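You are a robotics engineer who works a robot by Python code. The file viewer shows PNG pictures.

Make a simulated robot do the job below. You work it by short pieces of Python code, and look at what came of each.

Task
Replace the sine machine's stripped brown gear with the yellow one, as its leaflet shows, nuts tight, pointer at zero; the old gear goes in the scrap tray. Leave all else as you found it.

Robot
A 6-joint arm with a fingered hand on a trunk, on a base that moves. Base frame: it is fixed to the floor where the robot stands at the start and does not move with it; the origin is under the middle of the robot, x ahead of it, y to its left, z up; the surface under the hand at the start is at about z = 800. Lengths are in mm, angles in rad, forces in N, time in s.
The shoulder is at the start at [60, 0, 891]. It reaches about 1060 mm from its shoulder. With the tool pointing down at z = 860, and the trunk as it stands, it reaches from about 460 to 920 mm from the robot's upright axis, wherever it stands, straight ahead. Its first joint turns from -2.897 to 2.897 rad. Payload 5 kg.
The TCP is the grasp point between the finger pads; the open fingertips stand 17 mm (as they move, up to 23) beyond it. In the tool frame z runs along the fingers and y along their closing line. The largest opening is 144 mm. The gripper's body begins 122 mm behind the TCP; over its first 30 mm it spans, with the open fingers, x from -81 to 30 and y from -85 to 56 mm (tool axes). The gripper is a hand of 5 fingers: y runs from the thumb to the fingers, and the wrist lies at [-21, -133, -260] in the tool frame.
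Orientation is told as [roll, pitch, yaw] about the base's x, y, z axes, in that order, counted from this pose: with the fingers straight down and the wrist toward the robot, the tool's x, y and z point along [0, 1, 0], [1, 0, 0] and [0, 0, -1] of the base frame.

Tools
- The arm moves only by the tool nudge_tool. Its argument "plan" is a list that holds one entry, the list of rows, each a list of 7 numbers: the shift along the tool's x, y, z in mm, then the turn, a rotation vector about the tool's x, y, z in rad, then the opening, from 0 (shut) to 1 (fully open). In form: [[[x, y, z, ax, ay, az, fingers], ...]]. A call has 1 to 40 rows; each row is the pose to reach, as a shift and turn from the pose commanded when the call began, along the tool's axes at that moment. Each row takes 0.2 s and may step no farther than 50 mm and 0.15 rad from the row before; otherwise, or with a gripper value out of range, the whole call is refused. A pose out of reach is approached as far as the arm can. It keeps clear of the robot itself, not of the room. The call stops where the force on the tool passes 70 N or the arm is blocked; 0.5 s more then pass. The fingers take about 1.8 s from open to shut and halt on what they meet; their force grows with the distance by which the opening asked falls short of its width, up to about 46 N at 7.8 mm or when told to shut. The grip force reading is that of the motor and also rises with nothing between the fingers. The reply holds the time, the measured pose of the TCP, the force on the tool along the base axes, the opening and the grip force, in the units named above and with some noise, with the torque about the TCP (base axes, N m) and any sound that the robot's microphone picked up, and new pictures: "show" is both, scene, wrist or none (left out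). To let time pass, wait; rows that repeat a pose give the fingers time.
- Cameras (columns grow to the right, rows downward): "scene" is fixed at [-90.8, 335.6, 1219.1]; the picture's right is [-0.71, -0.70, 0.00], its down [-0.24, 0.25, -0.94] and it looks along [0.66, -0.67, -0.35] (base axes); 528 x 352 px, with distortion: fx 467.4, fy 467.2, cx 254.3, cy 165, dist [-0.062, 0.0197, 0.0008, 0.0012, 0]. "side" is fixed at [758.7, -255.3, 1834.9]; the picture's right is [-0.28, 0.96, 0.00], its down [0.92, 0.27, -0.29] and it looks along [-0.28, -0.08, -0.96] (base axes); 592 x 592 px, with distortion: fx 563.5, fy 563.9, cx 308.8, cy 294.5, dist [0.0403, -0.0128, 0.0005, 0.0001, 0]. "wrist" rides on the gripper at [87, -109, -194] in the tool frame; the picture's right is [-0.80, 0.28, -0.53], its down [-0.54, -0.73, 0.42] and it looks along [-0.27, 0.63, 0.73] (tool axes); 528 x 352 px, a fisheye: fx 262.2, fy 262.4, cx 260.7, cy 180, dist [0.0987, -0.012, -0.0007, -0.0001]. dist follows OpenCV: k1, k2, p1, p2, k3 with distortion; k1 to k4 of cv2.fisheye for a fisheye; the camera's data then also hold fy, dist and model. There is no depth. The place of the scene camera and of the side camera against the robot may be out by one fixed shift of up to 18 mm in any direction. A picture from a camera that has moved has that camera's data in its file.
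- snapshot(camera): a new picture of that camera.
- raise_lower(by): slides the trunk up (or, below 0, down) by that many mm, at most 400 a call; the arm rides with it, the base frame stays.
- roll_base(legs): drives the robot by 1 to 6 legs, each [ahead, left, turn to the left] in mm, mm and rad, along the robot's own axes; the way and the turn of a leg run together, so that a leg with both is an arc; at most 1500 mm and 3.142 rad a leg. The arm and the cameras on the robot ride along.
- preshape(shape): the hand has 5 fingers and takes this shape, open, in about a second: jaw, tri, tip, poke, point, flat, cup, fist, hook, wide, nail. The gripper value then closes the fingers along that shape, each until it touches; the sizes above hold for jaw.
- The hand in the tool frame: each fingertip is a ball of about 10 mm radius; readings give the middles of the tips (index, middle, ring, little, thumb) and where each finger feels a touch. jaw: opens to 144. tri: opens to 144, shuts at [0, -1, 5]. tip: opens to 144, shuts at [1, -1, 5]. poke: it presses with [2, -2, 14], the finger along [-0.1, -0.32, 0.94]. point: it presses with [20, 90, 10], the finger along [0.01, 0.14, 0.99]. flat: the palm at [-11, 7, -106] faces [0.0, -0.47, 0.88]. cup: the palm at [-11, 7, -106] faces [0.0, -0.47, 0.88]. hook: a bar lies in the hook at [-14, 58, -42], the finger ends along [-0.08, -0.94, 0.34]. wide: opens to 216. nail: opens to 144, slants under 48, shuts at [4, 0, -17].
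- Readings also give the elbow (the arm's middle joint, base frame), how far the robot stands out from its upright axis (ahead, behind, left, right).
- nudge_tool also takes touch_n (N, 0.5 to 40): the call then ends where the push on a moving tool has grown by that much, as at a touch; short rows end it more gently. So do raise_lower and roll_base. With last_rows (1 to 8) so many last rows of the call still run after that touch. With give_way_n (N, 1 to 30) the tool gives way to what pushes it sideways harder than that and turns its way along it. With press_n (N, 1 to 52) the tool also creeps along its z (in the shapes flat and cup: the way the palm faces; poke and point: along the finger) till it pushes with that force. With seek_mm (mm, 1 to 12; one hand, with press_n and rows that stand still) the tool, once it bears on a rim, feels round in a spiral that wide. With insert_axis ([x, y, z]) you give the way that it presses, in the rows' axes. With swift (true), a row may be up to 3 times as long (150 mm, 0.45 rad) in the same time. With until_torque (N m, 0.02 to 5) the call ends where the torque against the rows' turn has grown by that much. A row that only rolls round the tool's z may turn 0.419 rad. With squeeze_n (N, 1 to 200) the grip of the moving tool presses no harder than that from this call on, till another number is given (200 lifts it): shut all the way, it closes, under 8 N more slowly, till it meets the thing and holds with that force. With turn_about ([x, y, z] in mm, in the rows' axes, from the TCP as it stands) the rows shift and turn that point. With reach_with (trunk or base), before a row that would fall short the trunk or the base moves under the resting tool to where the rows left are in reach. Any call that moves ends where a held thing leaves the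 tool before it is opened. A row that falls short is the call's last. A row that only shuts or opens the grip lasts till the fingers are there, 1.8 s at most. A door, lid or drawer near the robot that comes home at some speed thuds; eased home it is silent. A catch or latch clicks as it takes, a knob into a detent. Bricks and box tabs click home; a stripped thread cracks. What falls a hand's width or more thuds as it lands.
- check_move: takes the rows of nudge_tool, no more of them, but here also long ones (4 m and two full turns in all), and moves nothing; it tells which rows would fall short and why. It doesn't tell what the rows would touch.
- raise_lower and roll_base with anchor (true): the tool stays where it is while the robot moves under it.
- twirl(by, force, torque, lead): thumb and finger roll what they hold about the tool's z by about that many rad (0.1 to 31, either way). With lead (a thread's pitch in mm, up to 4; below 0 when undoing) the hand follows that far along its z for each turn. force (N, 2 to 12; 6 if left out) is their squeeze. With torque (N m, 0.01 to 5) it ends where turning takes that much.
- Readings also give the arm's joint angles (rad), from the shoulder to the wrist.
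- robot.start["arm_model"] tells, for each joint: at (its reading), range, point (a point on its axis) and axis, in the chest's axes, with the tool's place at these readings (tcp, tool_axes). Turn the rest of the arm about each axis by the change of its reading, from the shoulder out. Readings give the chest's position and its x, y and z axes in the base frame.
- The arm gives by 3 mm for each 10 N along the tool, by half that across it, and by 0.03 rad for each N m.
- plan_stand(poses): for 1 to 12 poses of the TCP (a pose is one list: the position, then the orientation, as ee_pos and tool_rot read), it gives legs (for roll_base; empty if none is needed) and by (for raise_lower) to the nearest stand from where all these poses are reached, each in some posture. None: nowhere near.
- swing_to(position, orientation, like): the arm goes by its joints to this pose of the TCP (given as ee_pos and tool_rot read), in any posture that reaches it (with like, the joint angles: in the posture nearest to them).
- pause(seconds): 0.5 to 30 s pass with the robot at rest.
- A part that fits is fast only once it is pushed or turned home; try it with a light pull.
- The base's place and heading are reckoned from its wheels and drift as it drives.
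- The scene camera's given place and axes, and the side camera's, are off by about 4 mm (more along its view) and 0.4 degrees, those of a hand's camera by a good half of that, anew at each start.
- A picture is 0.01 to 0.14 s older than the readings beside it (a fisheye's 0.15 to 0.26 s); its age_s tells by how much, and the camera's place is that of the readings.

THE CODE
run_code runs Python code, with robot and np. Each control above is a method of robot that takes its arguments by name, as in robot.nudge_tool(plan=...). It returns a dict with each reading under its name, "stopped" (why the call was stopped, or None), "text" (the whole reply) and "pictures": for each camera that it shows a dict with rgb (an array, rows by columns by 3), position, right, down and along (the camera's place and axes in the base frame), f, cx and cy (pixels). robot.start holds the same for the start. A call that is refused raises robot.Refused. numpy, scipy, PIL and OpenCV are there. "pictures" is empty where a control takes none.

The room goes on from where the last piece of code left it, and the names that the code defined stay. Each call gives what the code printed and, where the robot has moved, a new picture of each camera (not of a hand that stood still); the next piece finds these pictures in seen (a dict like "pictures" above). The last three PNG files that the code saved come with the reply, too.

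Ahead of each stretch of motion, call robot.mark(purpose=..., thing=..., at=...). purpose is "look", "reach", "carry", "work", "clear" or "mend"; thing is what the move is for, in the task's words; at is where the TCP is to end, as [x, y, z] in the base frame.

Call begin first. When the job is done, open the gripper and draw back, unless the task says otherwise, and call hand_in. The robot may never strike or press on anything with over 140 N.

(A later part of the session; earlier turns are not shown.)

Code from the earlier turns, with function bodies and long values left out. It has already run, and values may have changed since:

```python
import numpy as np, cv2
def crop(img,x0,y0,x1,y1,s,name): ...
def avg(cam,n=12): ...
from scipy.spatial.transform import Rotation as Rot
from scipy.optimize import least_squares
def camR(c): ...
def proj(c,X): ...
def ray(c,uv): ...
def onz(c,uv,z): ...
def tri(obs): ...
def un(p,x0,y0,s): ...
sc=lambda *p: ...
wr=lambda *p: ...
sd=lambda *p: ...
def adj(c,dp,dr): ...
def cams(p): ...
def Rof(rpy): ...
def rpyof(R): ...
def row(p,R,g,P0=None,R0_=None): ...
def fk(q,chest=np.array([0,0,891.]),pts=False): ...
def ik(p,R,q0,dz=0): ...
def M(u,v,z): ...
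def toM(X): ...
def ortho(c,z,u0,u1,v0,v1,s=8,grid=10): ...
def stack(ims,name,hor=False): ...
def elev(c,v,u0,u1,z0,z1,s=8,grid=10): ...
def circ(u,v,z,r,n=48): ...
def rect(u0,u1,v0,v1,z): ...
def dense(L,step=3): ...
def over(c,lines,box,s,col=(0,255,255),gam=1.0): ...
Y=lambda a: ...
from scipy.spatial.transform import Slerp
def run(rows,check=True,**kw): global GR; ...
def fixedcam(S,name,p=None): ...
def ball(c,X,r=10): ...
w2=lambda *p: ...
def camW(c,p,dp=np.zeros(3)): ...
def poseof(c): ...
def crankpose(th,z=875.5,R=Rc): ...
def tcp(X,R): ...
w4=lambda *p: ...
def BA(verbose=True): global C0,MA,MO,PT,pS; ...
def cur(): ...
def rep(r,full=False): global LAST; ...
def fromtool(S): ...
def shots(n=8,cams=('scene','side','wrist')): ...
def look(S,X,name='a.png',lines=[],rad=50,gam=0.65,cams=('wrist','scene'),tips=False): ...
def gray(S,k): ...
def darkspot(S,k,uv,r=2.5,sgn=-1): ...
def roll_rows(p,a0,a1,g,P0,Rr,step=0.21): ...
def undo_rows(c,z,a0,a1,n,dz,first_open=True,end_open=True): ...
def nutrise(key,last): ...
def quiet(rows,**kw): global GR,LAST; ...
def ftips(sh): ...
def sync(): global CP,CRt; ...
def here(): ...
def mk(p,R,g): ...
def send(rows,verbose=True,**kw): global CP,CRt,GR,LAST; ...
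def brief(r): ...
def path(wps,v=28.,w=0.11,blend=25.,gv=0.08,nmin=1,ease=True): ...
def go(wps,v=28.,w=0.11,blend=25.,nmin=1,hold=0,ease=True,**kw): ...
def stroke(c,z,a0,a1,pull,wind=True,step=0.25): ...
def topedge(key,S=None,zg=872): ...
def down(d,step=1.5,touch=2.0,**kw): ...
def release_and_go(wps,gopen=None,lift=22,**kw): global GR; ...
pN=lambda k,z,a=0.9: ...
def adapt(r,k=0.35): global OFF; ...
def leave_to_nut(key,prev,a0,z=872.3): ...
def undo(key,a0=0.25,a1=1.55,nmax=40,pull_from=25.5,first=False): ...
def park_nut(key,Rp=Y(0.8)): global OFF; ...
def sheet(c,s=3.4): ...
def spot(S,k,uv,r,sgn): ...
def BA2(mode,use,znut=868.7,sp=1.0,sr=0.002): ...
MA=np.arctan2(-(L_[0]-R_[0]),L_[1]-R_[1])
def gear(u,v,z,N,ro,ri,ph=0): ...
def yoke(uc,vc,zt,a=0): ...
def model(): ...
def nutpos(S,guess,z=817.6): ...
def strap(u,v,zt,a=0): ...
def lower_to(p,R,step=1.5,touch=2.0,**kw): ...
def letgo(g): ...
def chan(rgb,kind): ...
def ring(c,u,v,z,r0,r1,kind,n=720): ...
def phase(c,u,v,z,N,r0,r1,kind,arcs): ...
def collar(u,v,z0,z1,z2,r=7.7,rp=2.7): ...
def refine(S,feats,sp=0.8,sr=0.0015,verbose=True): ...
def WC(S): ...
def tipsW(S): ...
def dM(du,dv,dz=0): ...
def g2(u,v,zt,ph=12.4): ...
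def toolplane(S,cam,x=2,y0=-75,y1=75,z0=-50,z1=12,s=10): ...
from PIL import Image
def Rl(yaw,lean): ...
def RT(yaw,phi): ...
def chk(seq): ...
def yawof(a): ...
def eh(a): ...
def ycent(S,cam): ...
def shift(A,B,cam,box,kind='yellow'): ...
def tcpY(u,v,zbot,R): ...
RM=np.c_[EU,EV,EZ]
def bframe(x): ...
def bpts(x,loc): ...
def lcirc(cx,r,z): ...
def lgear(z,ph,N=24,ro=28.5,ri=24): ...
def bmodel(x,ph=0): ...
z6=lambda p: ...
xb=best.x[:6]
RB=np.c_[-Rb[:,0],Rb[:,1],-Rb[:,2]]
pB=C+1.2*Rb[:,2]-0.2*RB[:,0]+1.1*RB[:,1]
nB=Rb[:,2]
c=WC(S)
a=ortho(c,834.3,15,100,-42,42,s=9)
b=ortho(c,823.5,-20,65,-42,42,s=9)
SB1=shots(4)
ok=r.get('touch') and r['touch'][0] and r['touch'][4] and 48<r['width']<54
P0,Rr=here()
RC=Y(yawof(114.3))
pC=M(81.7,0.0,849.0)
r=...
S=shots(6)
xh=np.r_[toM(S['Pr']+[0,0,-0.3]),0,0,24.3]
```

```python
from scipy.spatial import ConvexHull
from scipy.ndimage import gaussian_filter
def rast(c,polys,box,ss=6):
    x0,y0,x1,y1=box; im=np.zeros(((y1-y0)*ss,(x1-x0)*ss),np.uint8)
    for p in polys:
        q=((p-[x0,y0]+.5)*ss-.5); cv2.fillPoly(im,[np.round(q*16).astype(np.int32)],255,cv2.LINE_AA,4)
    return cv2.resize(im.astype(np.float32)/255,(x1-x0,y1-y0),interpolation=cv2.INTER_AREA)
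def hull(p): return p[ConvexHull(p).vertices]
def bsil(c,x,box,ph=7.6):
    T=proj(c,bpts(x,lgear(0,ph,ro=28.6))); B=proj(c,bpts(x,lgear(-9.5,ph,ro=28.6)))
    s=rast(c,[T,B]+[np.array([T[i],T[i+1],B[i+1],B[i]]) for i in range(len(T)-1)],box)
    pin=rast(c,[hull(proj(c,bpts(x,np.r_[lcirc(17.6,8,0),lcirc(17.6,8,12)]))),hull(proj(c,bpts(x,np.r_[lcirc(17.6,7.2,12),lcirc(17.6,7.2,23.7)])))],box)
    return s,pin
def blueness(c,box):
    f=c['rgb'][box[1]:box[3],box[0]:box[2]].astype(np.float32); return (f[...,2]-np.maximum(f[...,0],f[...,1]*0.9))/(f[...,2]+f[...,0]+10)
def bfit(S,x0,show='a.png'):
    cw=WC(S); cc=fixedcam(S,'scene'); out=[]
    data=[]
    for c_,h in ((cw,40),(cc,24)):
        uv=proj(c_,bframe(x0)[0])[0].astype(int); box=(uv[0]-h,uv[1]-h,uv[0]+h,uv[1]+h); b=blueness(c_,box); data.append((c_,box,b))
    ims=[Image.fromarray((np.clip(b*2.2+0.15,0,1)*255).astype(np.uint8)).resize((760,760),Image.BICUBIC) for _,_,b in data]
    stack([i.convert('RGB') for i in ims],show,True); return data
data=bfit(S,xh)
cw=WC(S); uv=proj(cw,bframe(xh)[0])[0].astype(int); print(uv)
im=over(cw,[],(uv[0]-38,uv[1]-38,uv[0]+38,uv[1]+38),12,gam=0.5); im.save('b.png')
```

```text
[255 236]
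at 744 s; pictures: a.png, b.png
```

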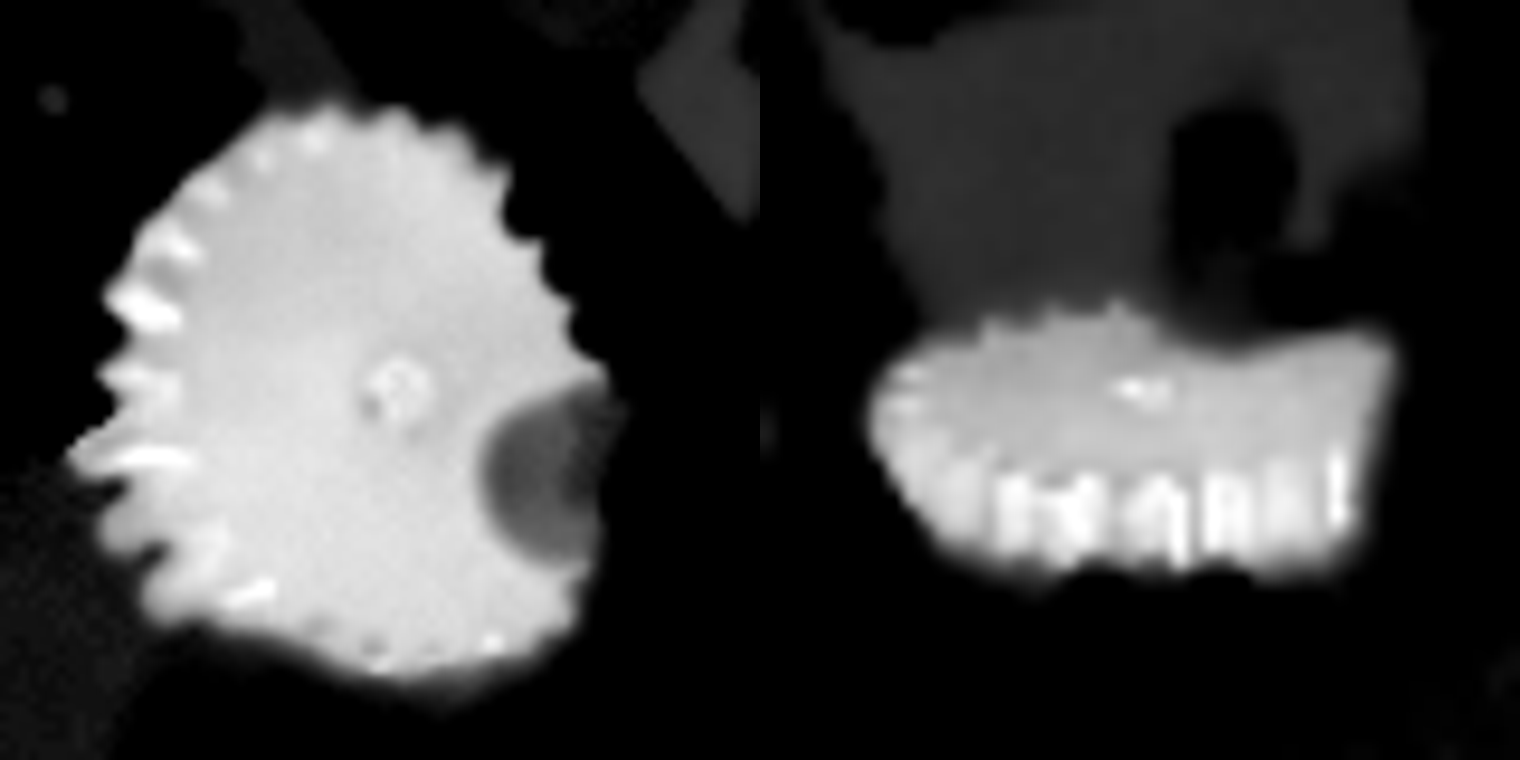

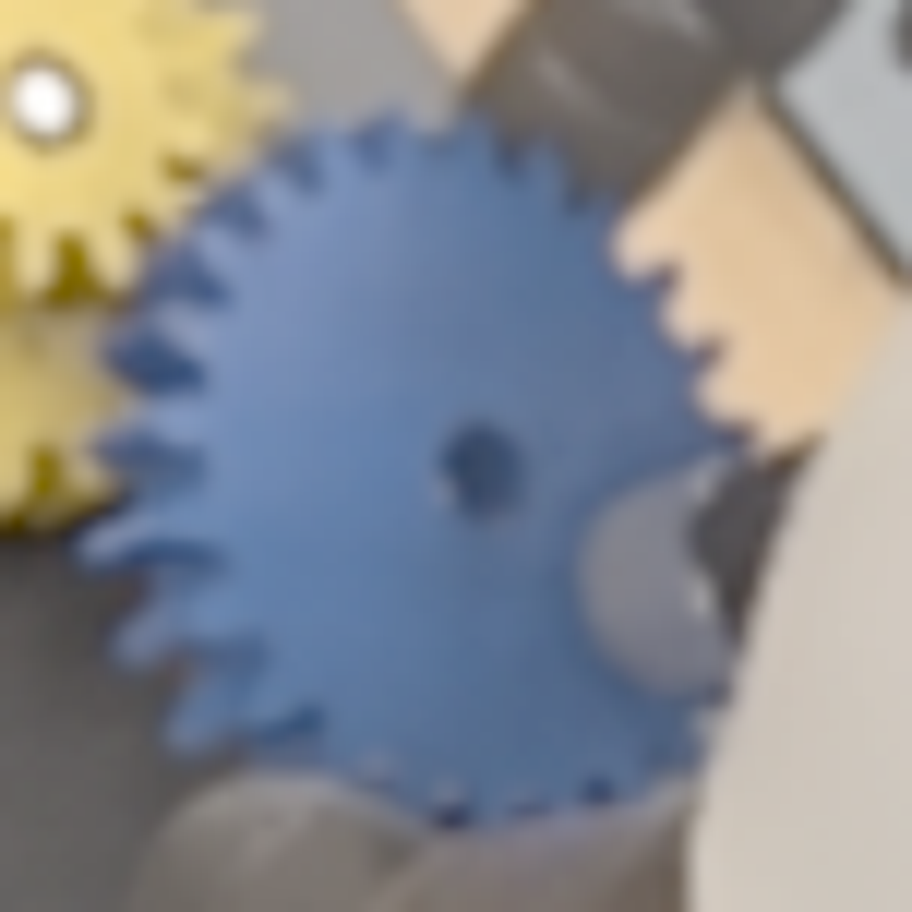

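```python
from scipy.ndimage import distance_transform_edt, binary_dilation
def bclasses(c,x,box,ph=7.6):
    T=proj(c,bpts(x,lgear(0,ph,ro=28.6))); B=proj(c,bpts(x,lgear(-9.5,ph,ro=28.6)))
    top=rast(c,[T],box); s=rast(c,[T,B]+[np.array([T[i],T[i+1],B[i+1],B[i]]) for i in range(len(T)-1)],box)
    bore=rast(c,[proj(c,bpts(x,lcirc(0,3.6,0)))],box)
    rol=rast(c,[hull(proj(c,bpts(x,np.r_[lcirc(17.6,8,0),lcirc(17.6,8,12)])))],box)
    cap=rast(c,[hull(proj(c,bpts(x,np.r_[lcirc(17.6,7.2,12),lcirc(17.6,7.2,23.7)])))],box)
    rol=rol*(1-cap); free=1-rol-cap
    return [np.clip(top-bore,0,1)*free,np.clip(s-top,0,1)*free,bore*free,rol,cap]
def bfit(S,x0,name='a.png',prior=True,usescene=True):
    cams=[(WC(S),40,0.9,1.0)]+([(fixedcam(S,'scene'),24,0.7,1.0)] if usescene else [])
    tips=np.array(S['tips']); Tw=S['Pr']+tips[[0,4]]@S['Rr'].T
    x=np.array(x0,float)
    for it in range(2):
        D=[]
        for k,(c_,h,sg,w) in enumerate(cams):
            uv=proj(c_,bframe(x)[0])[0].astype(int); box=(uv[0]-h,uv[1]-h,uv[0]+h,uv[1]+h)
            img=c_['rgb'][box[1]:box[3],box[0]:box[2]].astype(np.float32); cov=sum(bclasses(c_,x,box))
            ins=binary_dilation(cov>0.05,iterations=2); idx=distance_transform_edt(ins,return_distances=False,return_indices=True); bg=img[idx[0],idx[1]]
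            m=ins.copy(); yy,xx=np.mgrid[box[1]:box[3],box[0]:box[2]]
            if k==0:
                occ=rast(c_,[np.array([(220,262),(245,259),(254,263),(273,260),(277,243),(284,228),(300,212),(330,212),(330,300),(220,300)],float)],box)>0.1; m&=~occ
            else:
                for T in Tw: q=proj(c_,T)[0]; m&=~((abs(xx-q[0]-(2 if T is Tw[1] else 0))<7.5)&(yy-q[1]<9))
            D.append((c_,box,img,bg,m,sg,(xx-uv[0])/h,(yy-uv[1])/h))
        def res(y):
            o=[]
            for c_,box,img,bg,m,sg,xx,yy in D:
                cl=[gaussian_filter(a,sg) for a in bclasses(c_,y,box)]; cov=sum(cl)
                A=np.stack([a[m] for a in cl+[cl[0]*xx,cl[0]*yy,cl[0]*xx*xx,cl[0]*yy*yy,cl[0]*xx*yy]],1); t=(img-bg*(1-cov)[...,None])[m]
                o.append((A@np.linalg.lstsq(A,t,rcond=None)[0]-t).ravel()/8)
            return np.concatenate(o)
        st=np.array([.25,.25,.25,.008,.008,.3])
        def jac(y): return np.stack([(res(y+st*e)-res(y-st*e))/(2*st@e) for e in np.eye(6)],1)
        s=least_squares(res,x,jac=jac,loss='soft_l1',x_scale=st,max_nfev=14); x=s.x
    Cc,Rr=bframe(x); nt=Rr[:,2]@S['Rr']
    print('x',x.round(3),'top in tool',((Cc-S['Pr'])@S['Rr']).round(2),'normal in tool (deg x,y)',np.degrees(nt[:2]).round(1),'bottom',toM(Cc-9.5*Rr[:,2]).round(2))
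    look(S,Cc,name,bmodel(x,7.6),rad=42); return x
x1=bfit(SB1,xb,'a.png'); x2=bfit(S,xh+[0,0,0,-0.03,0.07,0],'b.png')
```

```text
x [  6.59 131.1  824.68  -0.35   0.1   70.71] top in tool [-1.15  0.22 -0.87] normal in tool (deg x,y) [-1.8  1.1] bottom [  5.67 127.83 815.8 ]
x [ 82.97   1.38 848.16  -0.06   0.07  24.  ] top in tool [-1.78  0.86  1.05] normal in tool (deg x,y) [-4.7  1.1] bottom [ 82.34   0.84 838.69]
at 744 s; pictures: a.png, b.png
```

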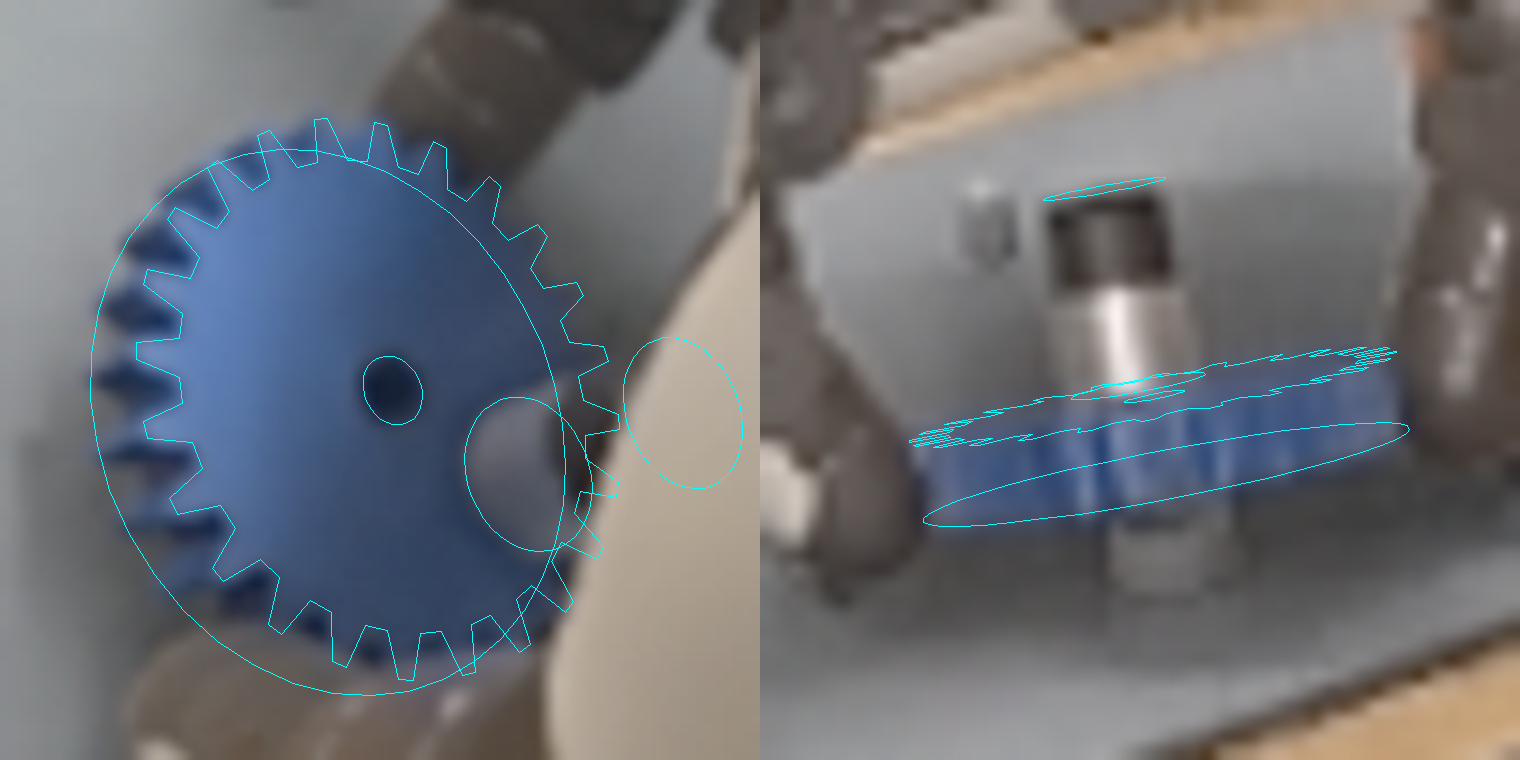

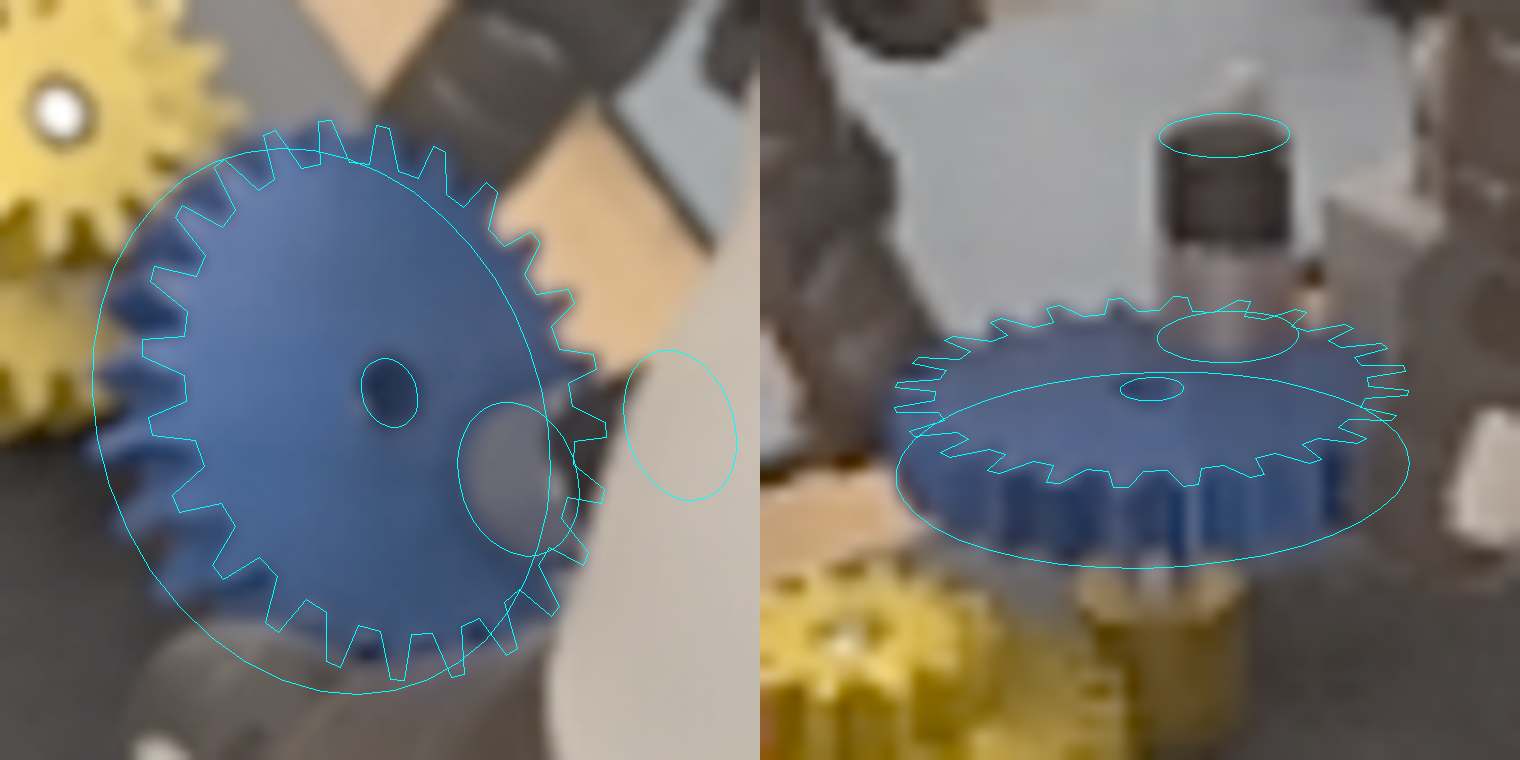

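```python
def relpose(S,Cw,Rw,Ct,Rt):
    """commanded pose that takes a held part from (Cw,Rw) to (Ct,Rt)"""
    dR=Rt@Rw.T; P0,R0=here(); Pn=Ct+dR@(S['Pr']-Cw); return P0+(Pn-S['Pr']),dR@R0
Cw,Rw=bframe(x2); Cw=Cw-9.5*Rw[:,2]
Rt_=RM@Rot.from_euler('z',np.radians(24.2)).as_matrix()@Rot.from_rotvec([0,-np.radians(0.8),0]).as_matrix()
p1,R1=relpose(S,Cw,Rw,M(81.7,0,836.5),Rt_); print(toM(p1),Rot.from_matrix(R1@here()[1].T).magnitude())
rows=[mk(p1,R1,0)]+[mk(p1-[0,0,d],R1,0) for d in (1,2.3,3.8,5.5,7.5,9.5,11,12.2)]
r=send(rows,touch_n=2.5); print(r['fingertips'][0],r['fingertips'][4])
S=shots(6); refine(S,['scrFL','scrNL','axle2'])
x3=bfit(S,np.r_[81.7,0,S['Pr'][2]-1,0,0,24.2],'a.png')
```

```text
[ 80.24  -1.5  846.64] 0.10125284708944213
t747.8 M[79.8, -1.3, 835.9] rpy[-0.101, -0.022, 0.383] off[0.1, 0.8, 0.6] F[-0.5, 0.6, 1.9] T[0.04, 0.02, 0.01] w50.0 g11.4 [[0.3, 28.4, 5.6], [0.5, -28.1, 4.0]]  stopped in row 9: the force on the tool changed by as much as was asked; the commanded pos
[0.2, 36.2, 6.2] [0.1, -35.3, 3.6]
refined [ 80.18  -1.17 834.59] vs ee [ 0.38  0.1  -1.31] {'scrFL': [0.5, 0.2], 'scrNL': [-0.0, 0.0], 'axle2': [-0.3, -0.1]}
x [ 81.59   0.14 834.8    0.03  -0.01  23.98] top in tool [-1.84  0.61 -0.02] normal in tool (deg x,y) [-4.6 -0.3] bottom [ 81.67   0.44 825.31]
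at 748 s; pictures: scene, wrist, side, a.png
```

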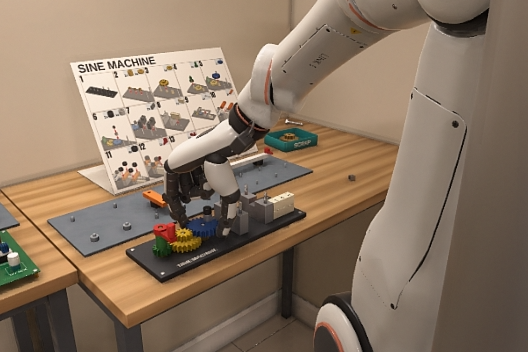

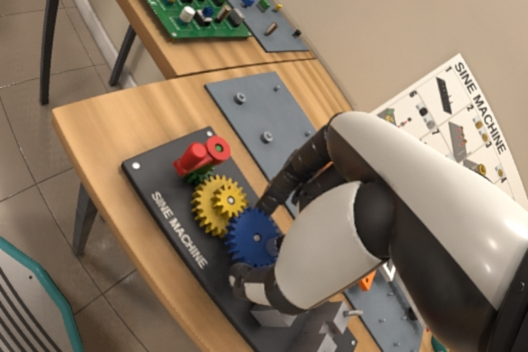

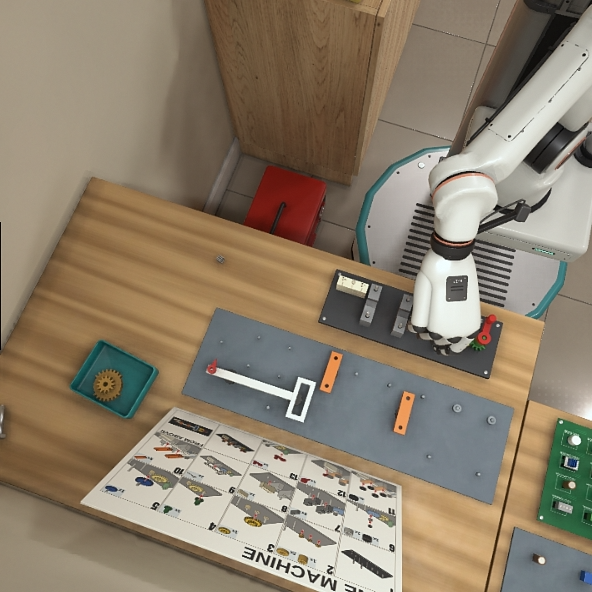

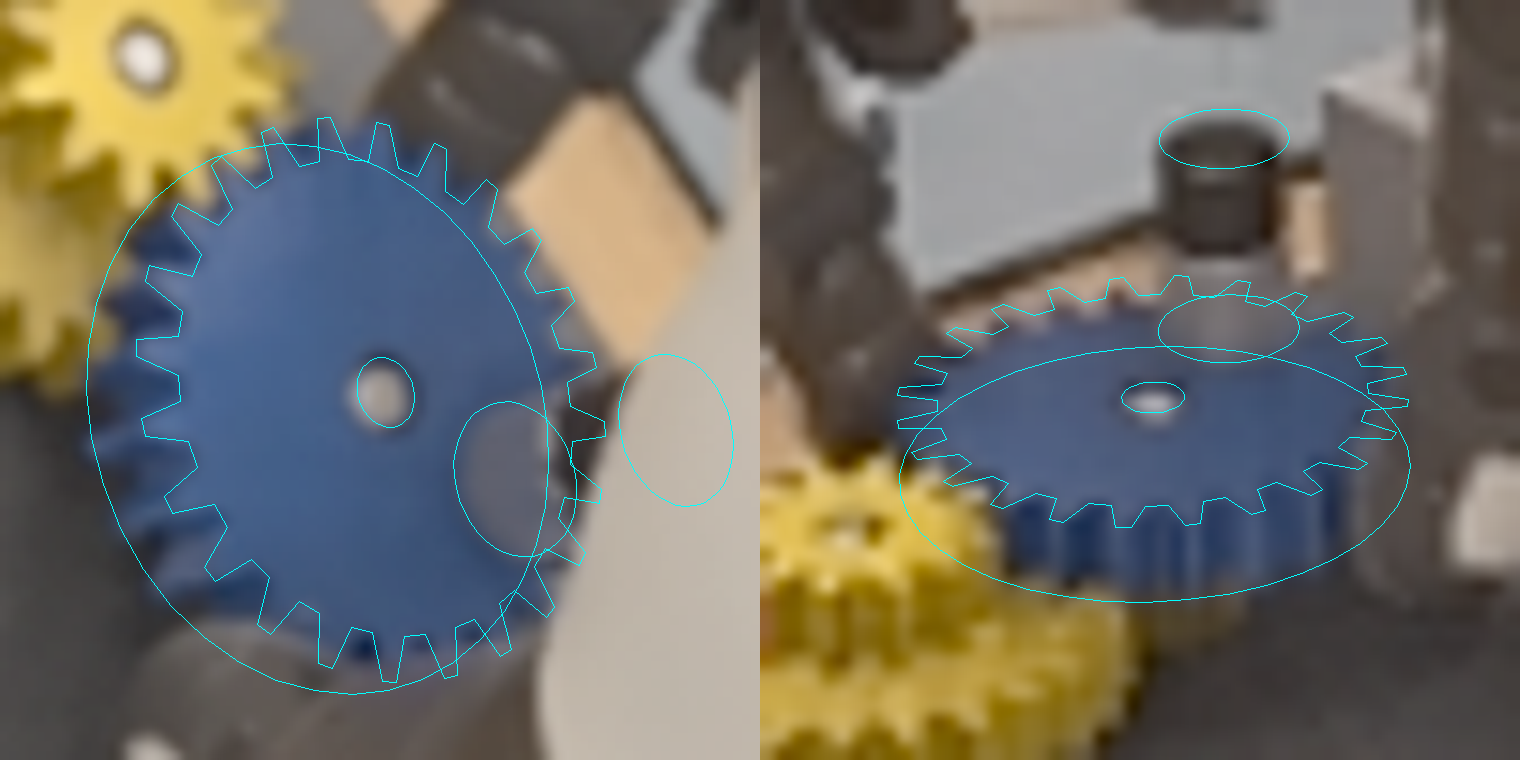

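```python
robot.mark(purpose='clear',thing='blue wheel',at=M(82,0,888).round(1).tolist())
r=letgo(0.47)
RM0=Y(MA); P0,Rr=here()
pYk=M(342.0,204.5,830.2)
robot.mark(purpose='reach',thing='yoke',at=pYk.round(1).tolist())
r=go([(P0+[0,0,25],Rr,0.47,13),(M(84,6,888),Y(0.36),0.45,18),(M(200,110,895),Y(0.15),0.33),(pYk+[0,0,50],RM0,0.22),(pYk+[0,0,22],RM0,0.2,14)],v=34,hold=2)
S=shots(6); refine(S,['peg3','peg4','peg5','scrFR'])
look(S,M(310,203,828),'a.png',yoke(268,202.5,828.7),rad=100)
look(S,M(65,0,835),'b.png',bmodel([81.7,0,834.3,0,0,24.2],7.6),rad=60,cams=('scene','side'))
```

```text
t750.1 M[79.7, -1.1, 835.5] rpy[-0.098, -0.019, 0.384] off[0.3, 0.9, 0.2] F[0.1, 0.4, -0.3] T[0.0, 0.01, -0.02] w66.0 g0.0  {'mean force': [-0.15, 0.0, 0.42]} 
t755.1 M[342.1, 205.3, 851.9] rpy[0.001, 0.002, -0.048] off[0.7, 0.3, -0.2] F[0.0, -0.9, -0.6] T[0.02, 0.01, 0.0] w29.7 g0.1  {'mean force': [-0.05, -0.05, -0.03]} 
no features
at 755 s; pictures: scene, wrist, side, a.png, b.png
```

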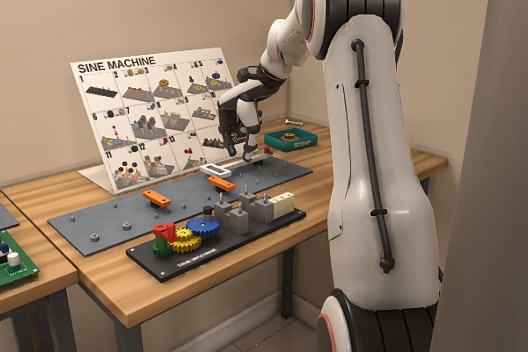

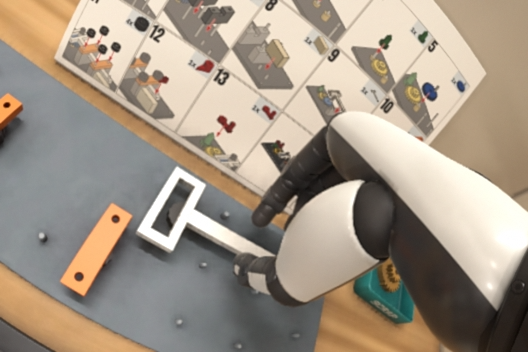

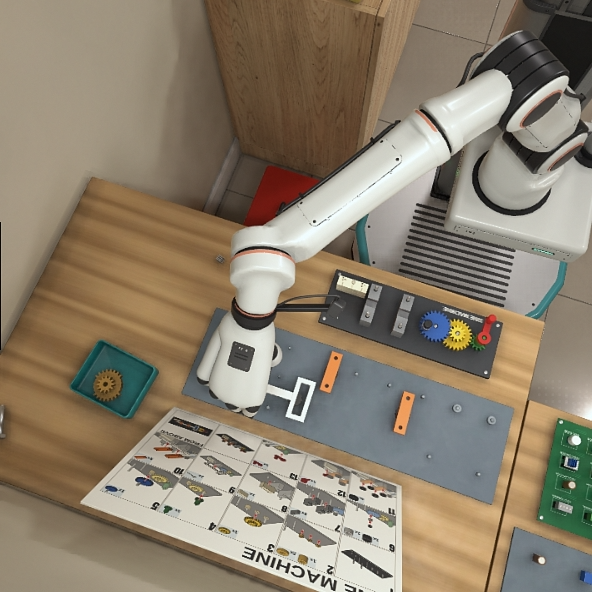

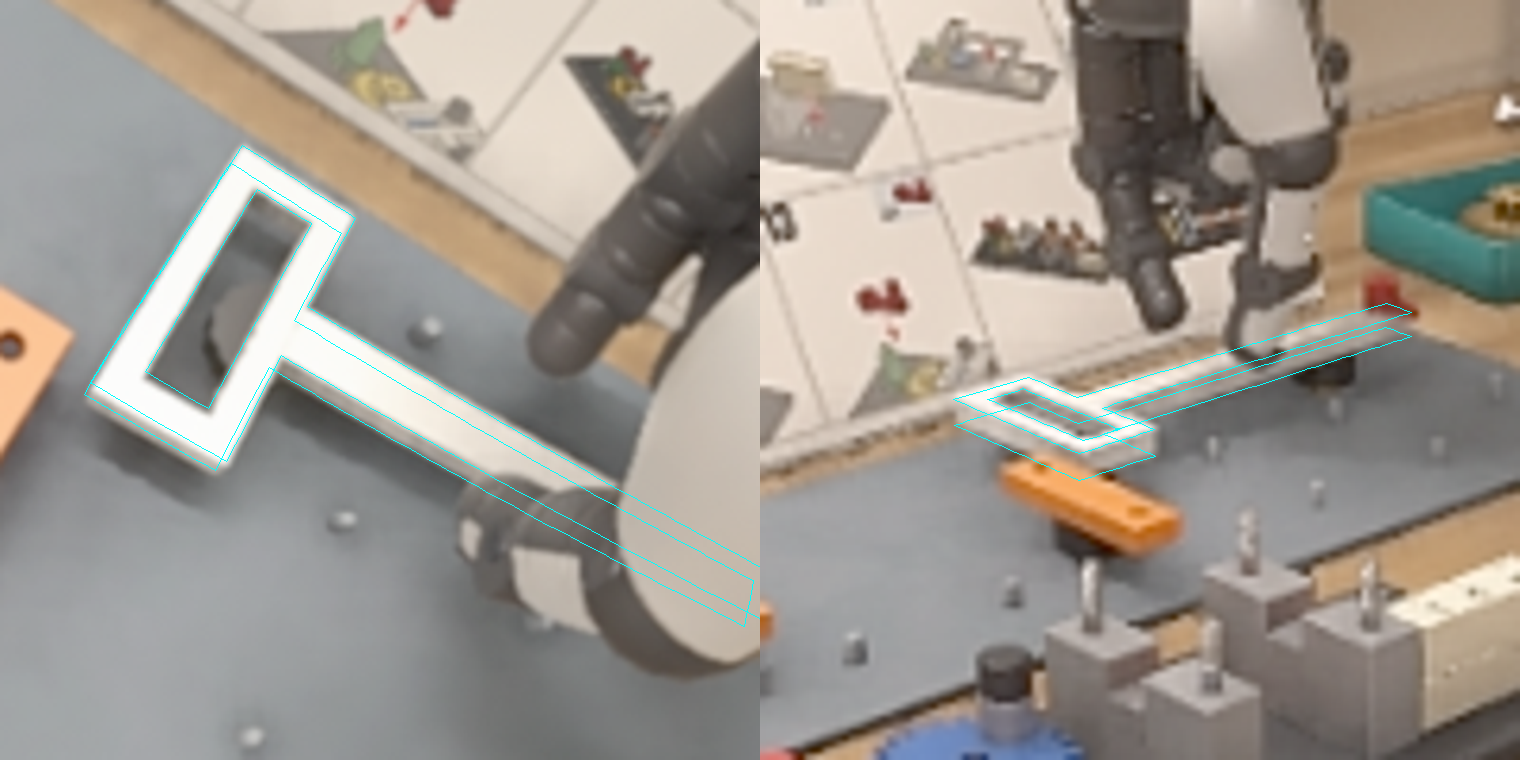

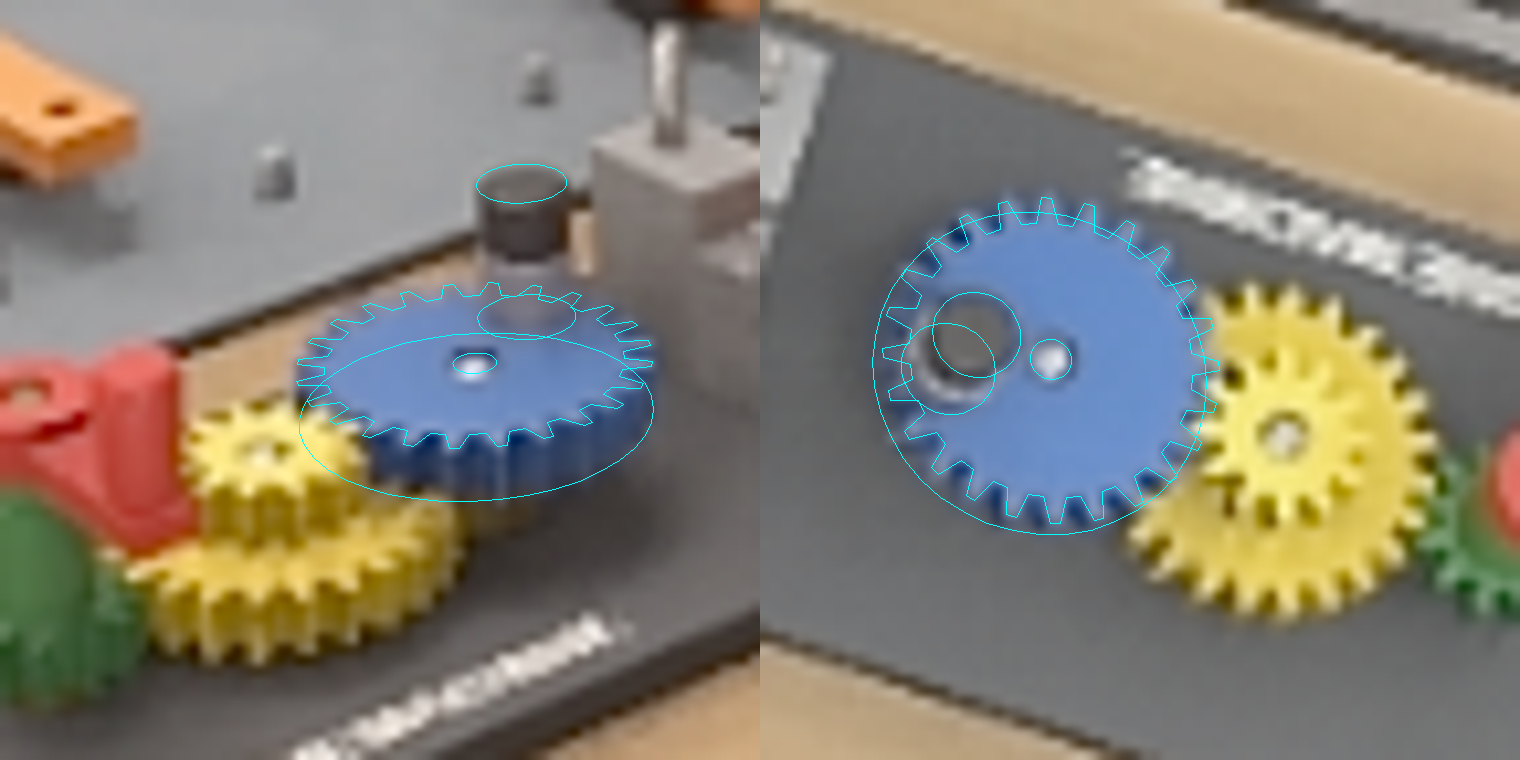

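```python
pYk=M(342.0,203.6,830.0)
r=go([(pYk+[0,0,5],RM0,0.2,10)],v=10,verbose=False)
r=send([mk(pYk+[0,0,d],RM0,0.2) for d in (3,1.2,0,0)],touch_n=2.0)
P0,Rr=here(); r=send([mk(P0,Rr,0),mk(P0,Rr,0)],squeeze_n=11); print(r['fingertips'][0],r['fingertips'][4])
SK1=shots(5); refine(SK1,['peg3','peg4','peg5','scrFR'])
look(SK1,M(310,203,828),'a.png',yoke(268,202.5,828.7),rad=100)
```

```text
t757.5 M[343.3, 202.4, 830.8] rpy[0.001, 0.002, -0.048] off[-1.3, -0.7, 0.9] F[-0.5, -0.1, 0.9] T[0.01, -0.03, -0.02] w29.8 g0.1   
t759.0 M[343.0, 202.5, 830.3] rpy[0.001, 0.002, -0.048] off[-1.2, -0.5, 0.4] F[0.4, 0.0, 0.0] T[0.0, 0.01, -0.01] w12.0 g10.7 [[0.8, 5.8, 4.7], [0.4, -8.1, 3.4]] {'mean force': [0.07, -0.12, 0.22]} 
[0.9, 12.5, 5.7] [0.7, -16.4, 3.8]
refined [343.03 204.22 830.25] vs ee [-0.02  1.71 -0.05] {'peg5': [0.1, -0.1]}
at 759 s; pictures: scene, wrist, side, a.png
```

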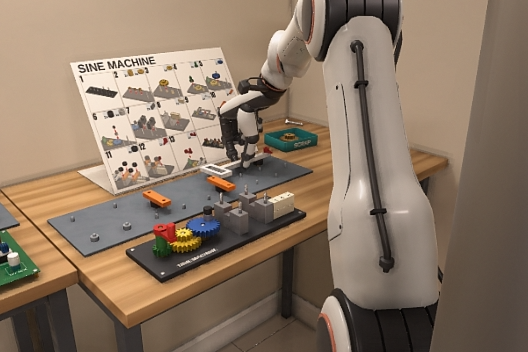

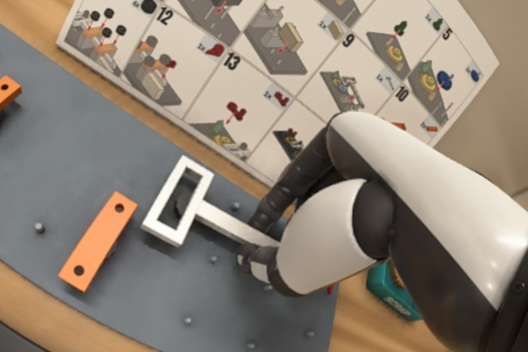

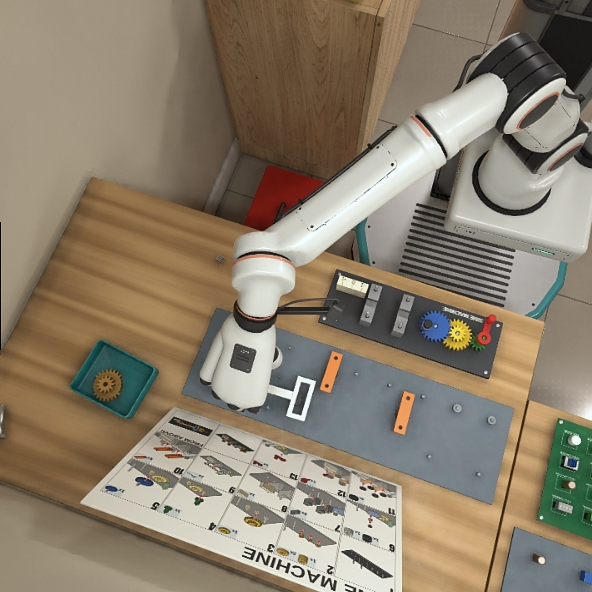

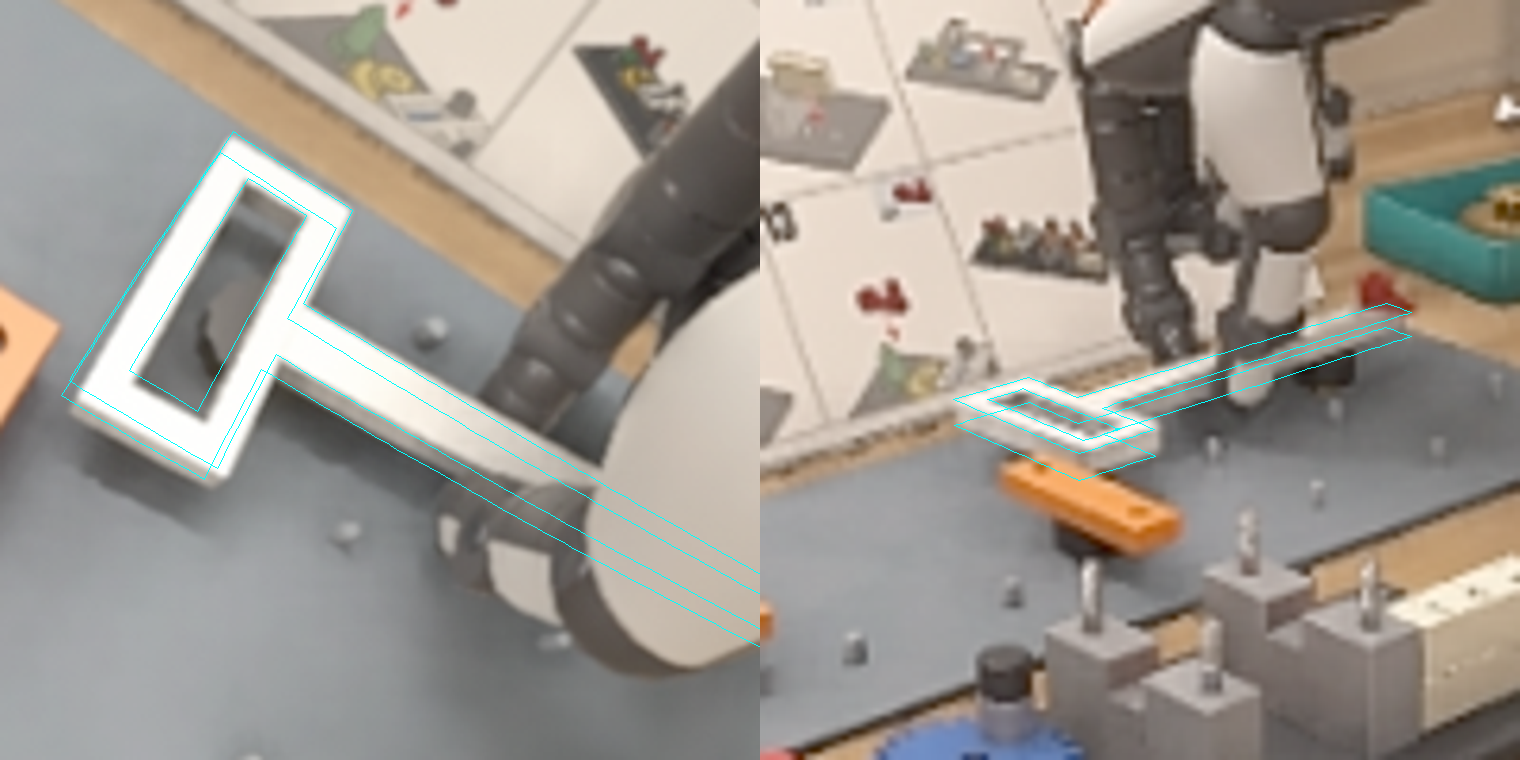

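```python
robot.mark(purpose='carry',thing='yoke',at=M(173,1.5,846.5).round(1).tolist())
P0,Rr=here()
pH=M(172.6,1.5,876)
r=go([(P0+[0,0,22],Rr,0,9),(M(305,160,888),Rr,0,22),(M(185,18,893),Rr,0,26),(pH+[0,0,6],Rr,0,12),(pH,Rr,0,6)],v=26,hold=2,blend=16)
print(r['fingertips'][0],r['fingertips'][4])
S=shots(6); refine(S,['scrFL','scrNL','axle2','pegA','pegB'])
u_,v_,z_=toM(S['Pr'])
look(S,M(135,0,865),'a.png',yoke(u_-74.5,v_-2,z_-1.5)+[circ(97.8,7.2,858.3,7.3)],rad=100)
```

```text
t764.0 M[172.6, 1.3, 875.9] rpy[0.001, 0.002, -0.046] off[-0.3, 0.5, 0.0] F[0.2, 0.9, -1.6] T[-0.03, 0.0, 0.0] w11.8 g11.0 [[1.5, 5.7, 5.0], [0.9, -8.4, 3.9]] {'mean force': [-0.09, -0.24, -0.2]} 
[1.7, 12.4, 5.0] [1.9, -16.1, 3.9]
refined [173.07   1.47 877.41] vs ee [0.49 0.18 1.51] {'scrFL': [0.3, -0.0], 'scrNL': [-0.3, 0.2], 'axle2': [0.1, -0.2], 'pegA': [0.3, -0.0], 'pegB': [-0.1, -0.1]}
at 764 s; pictures: scene, wrist, side, a.png
```

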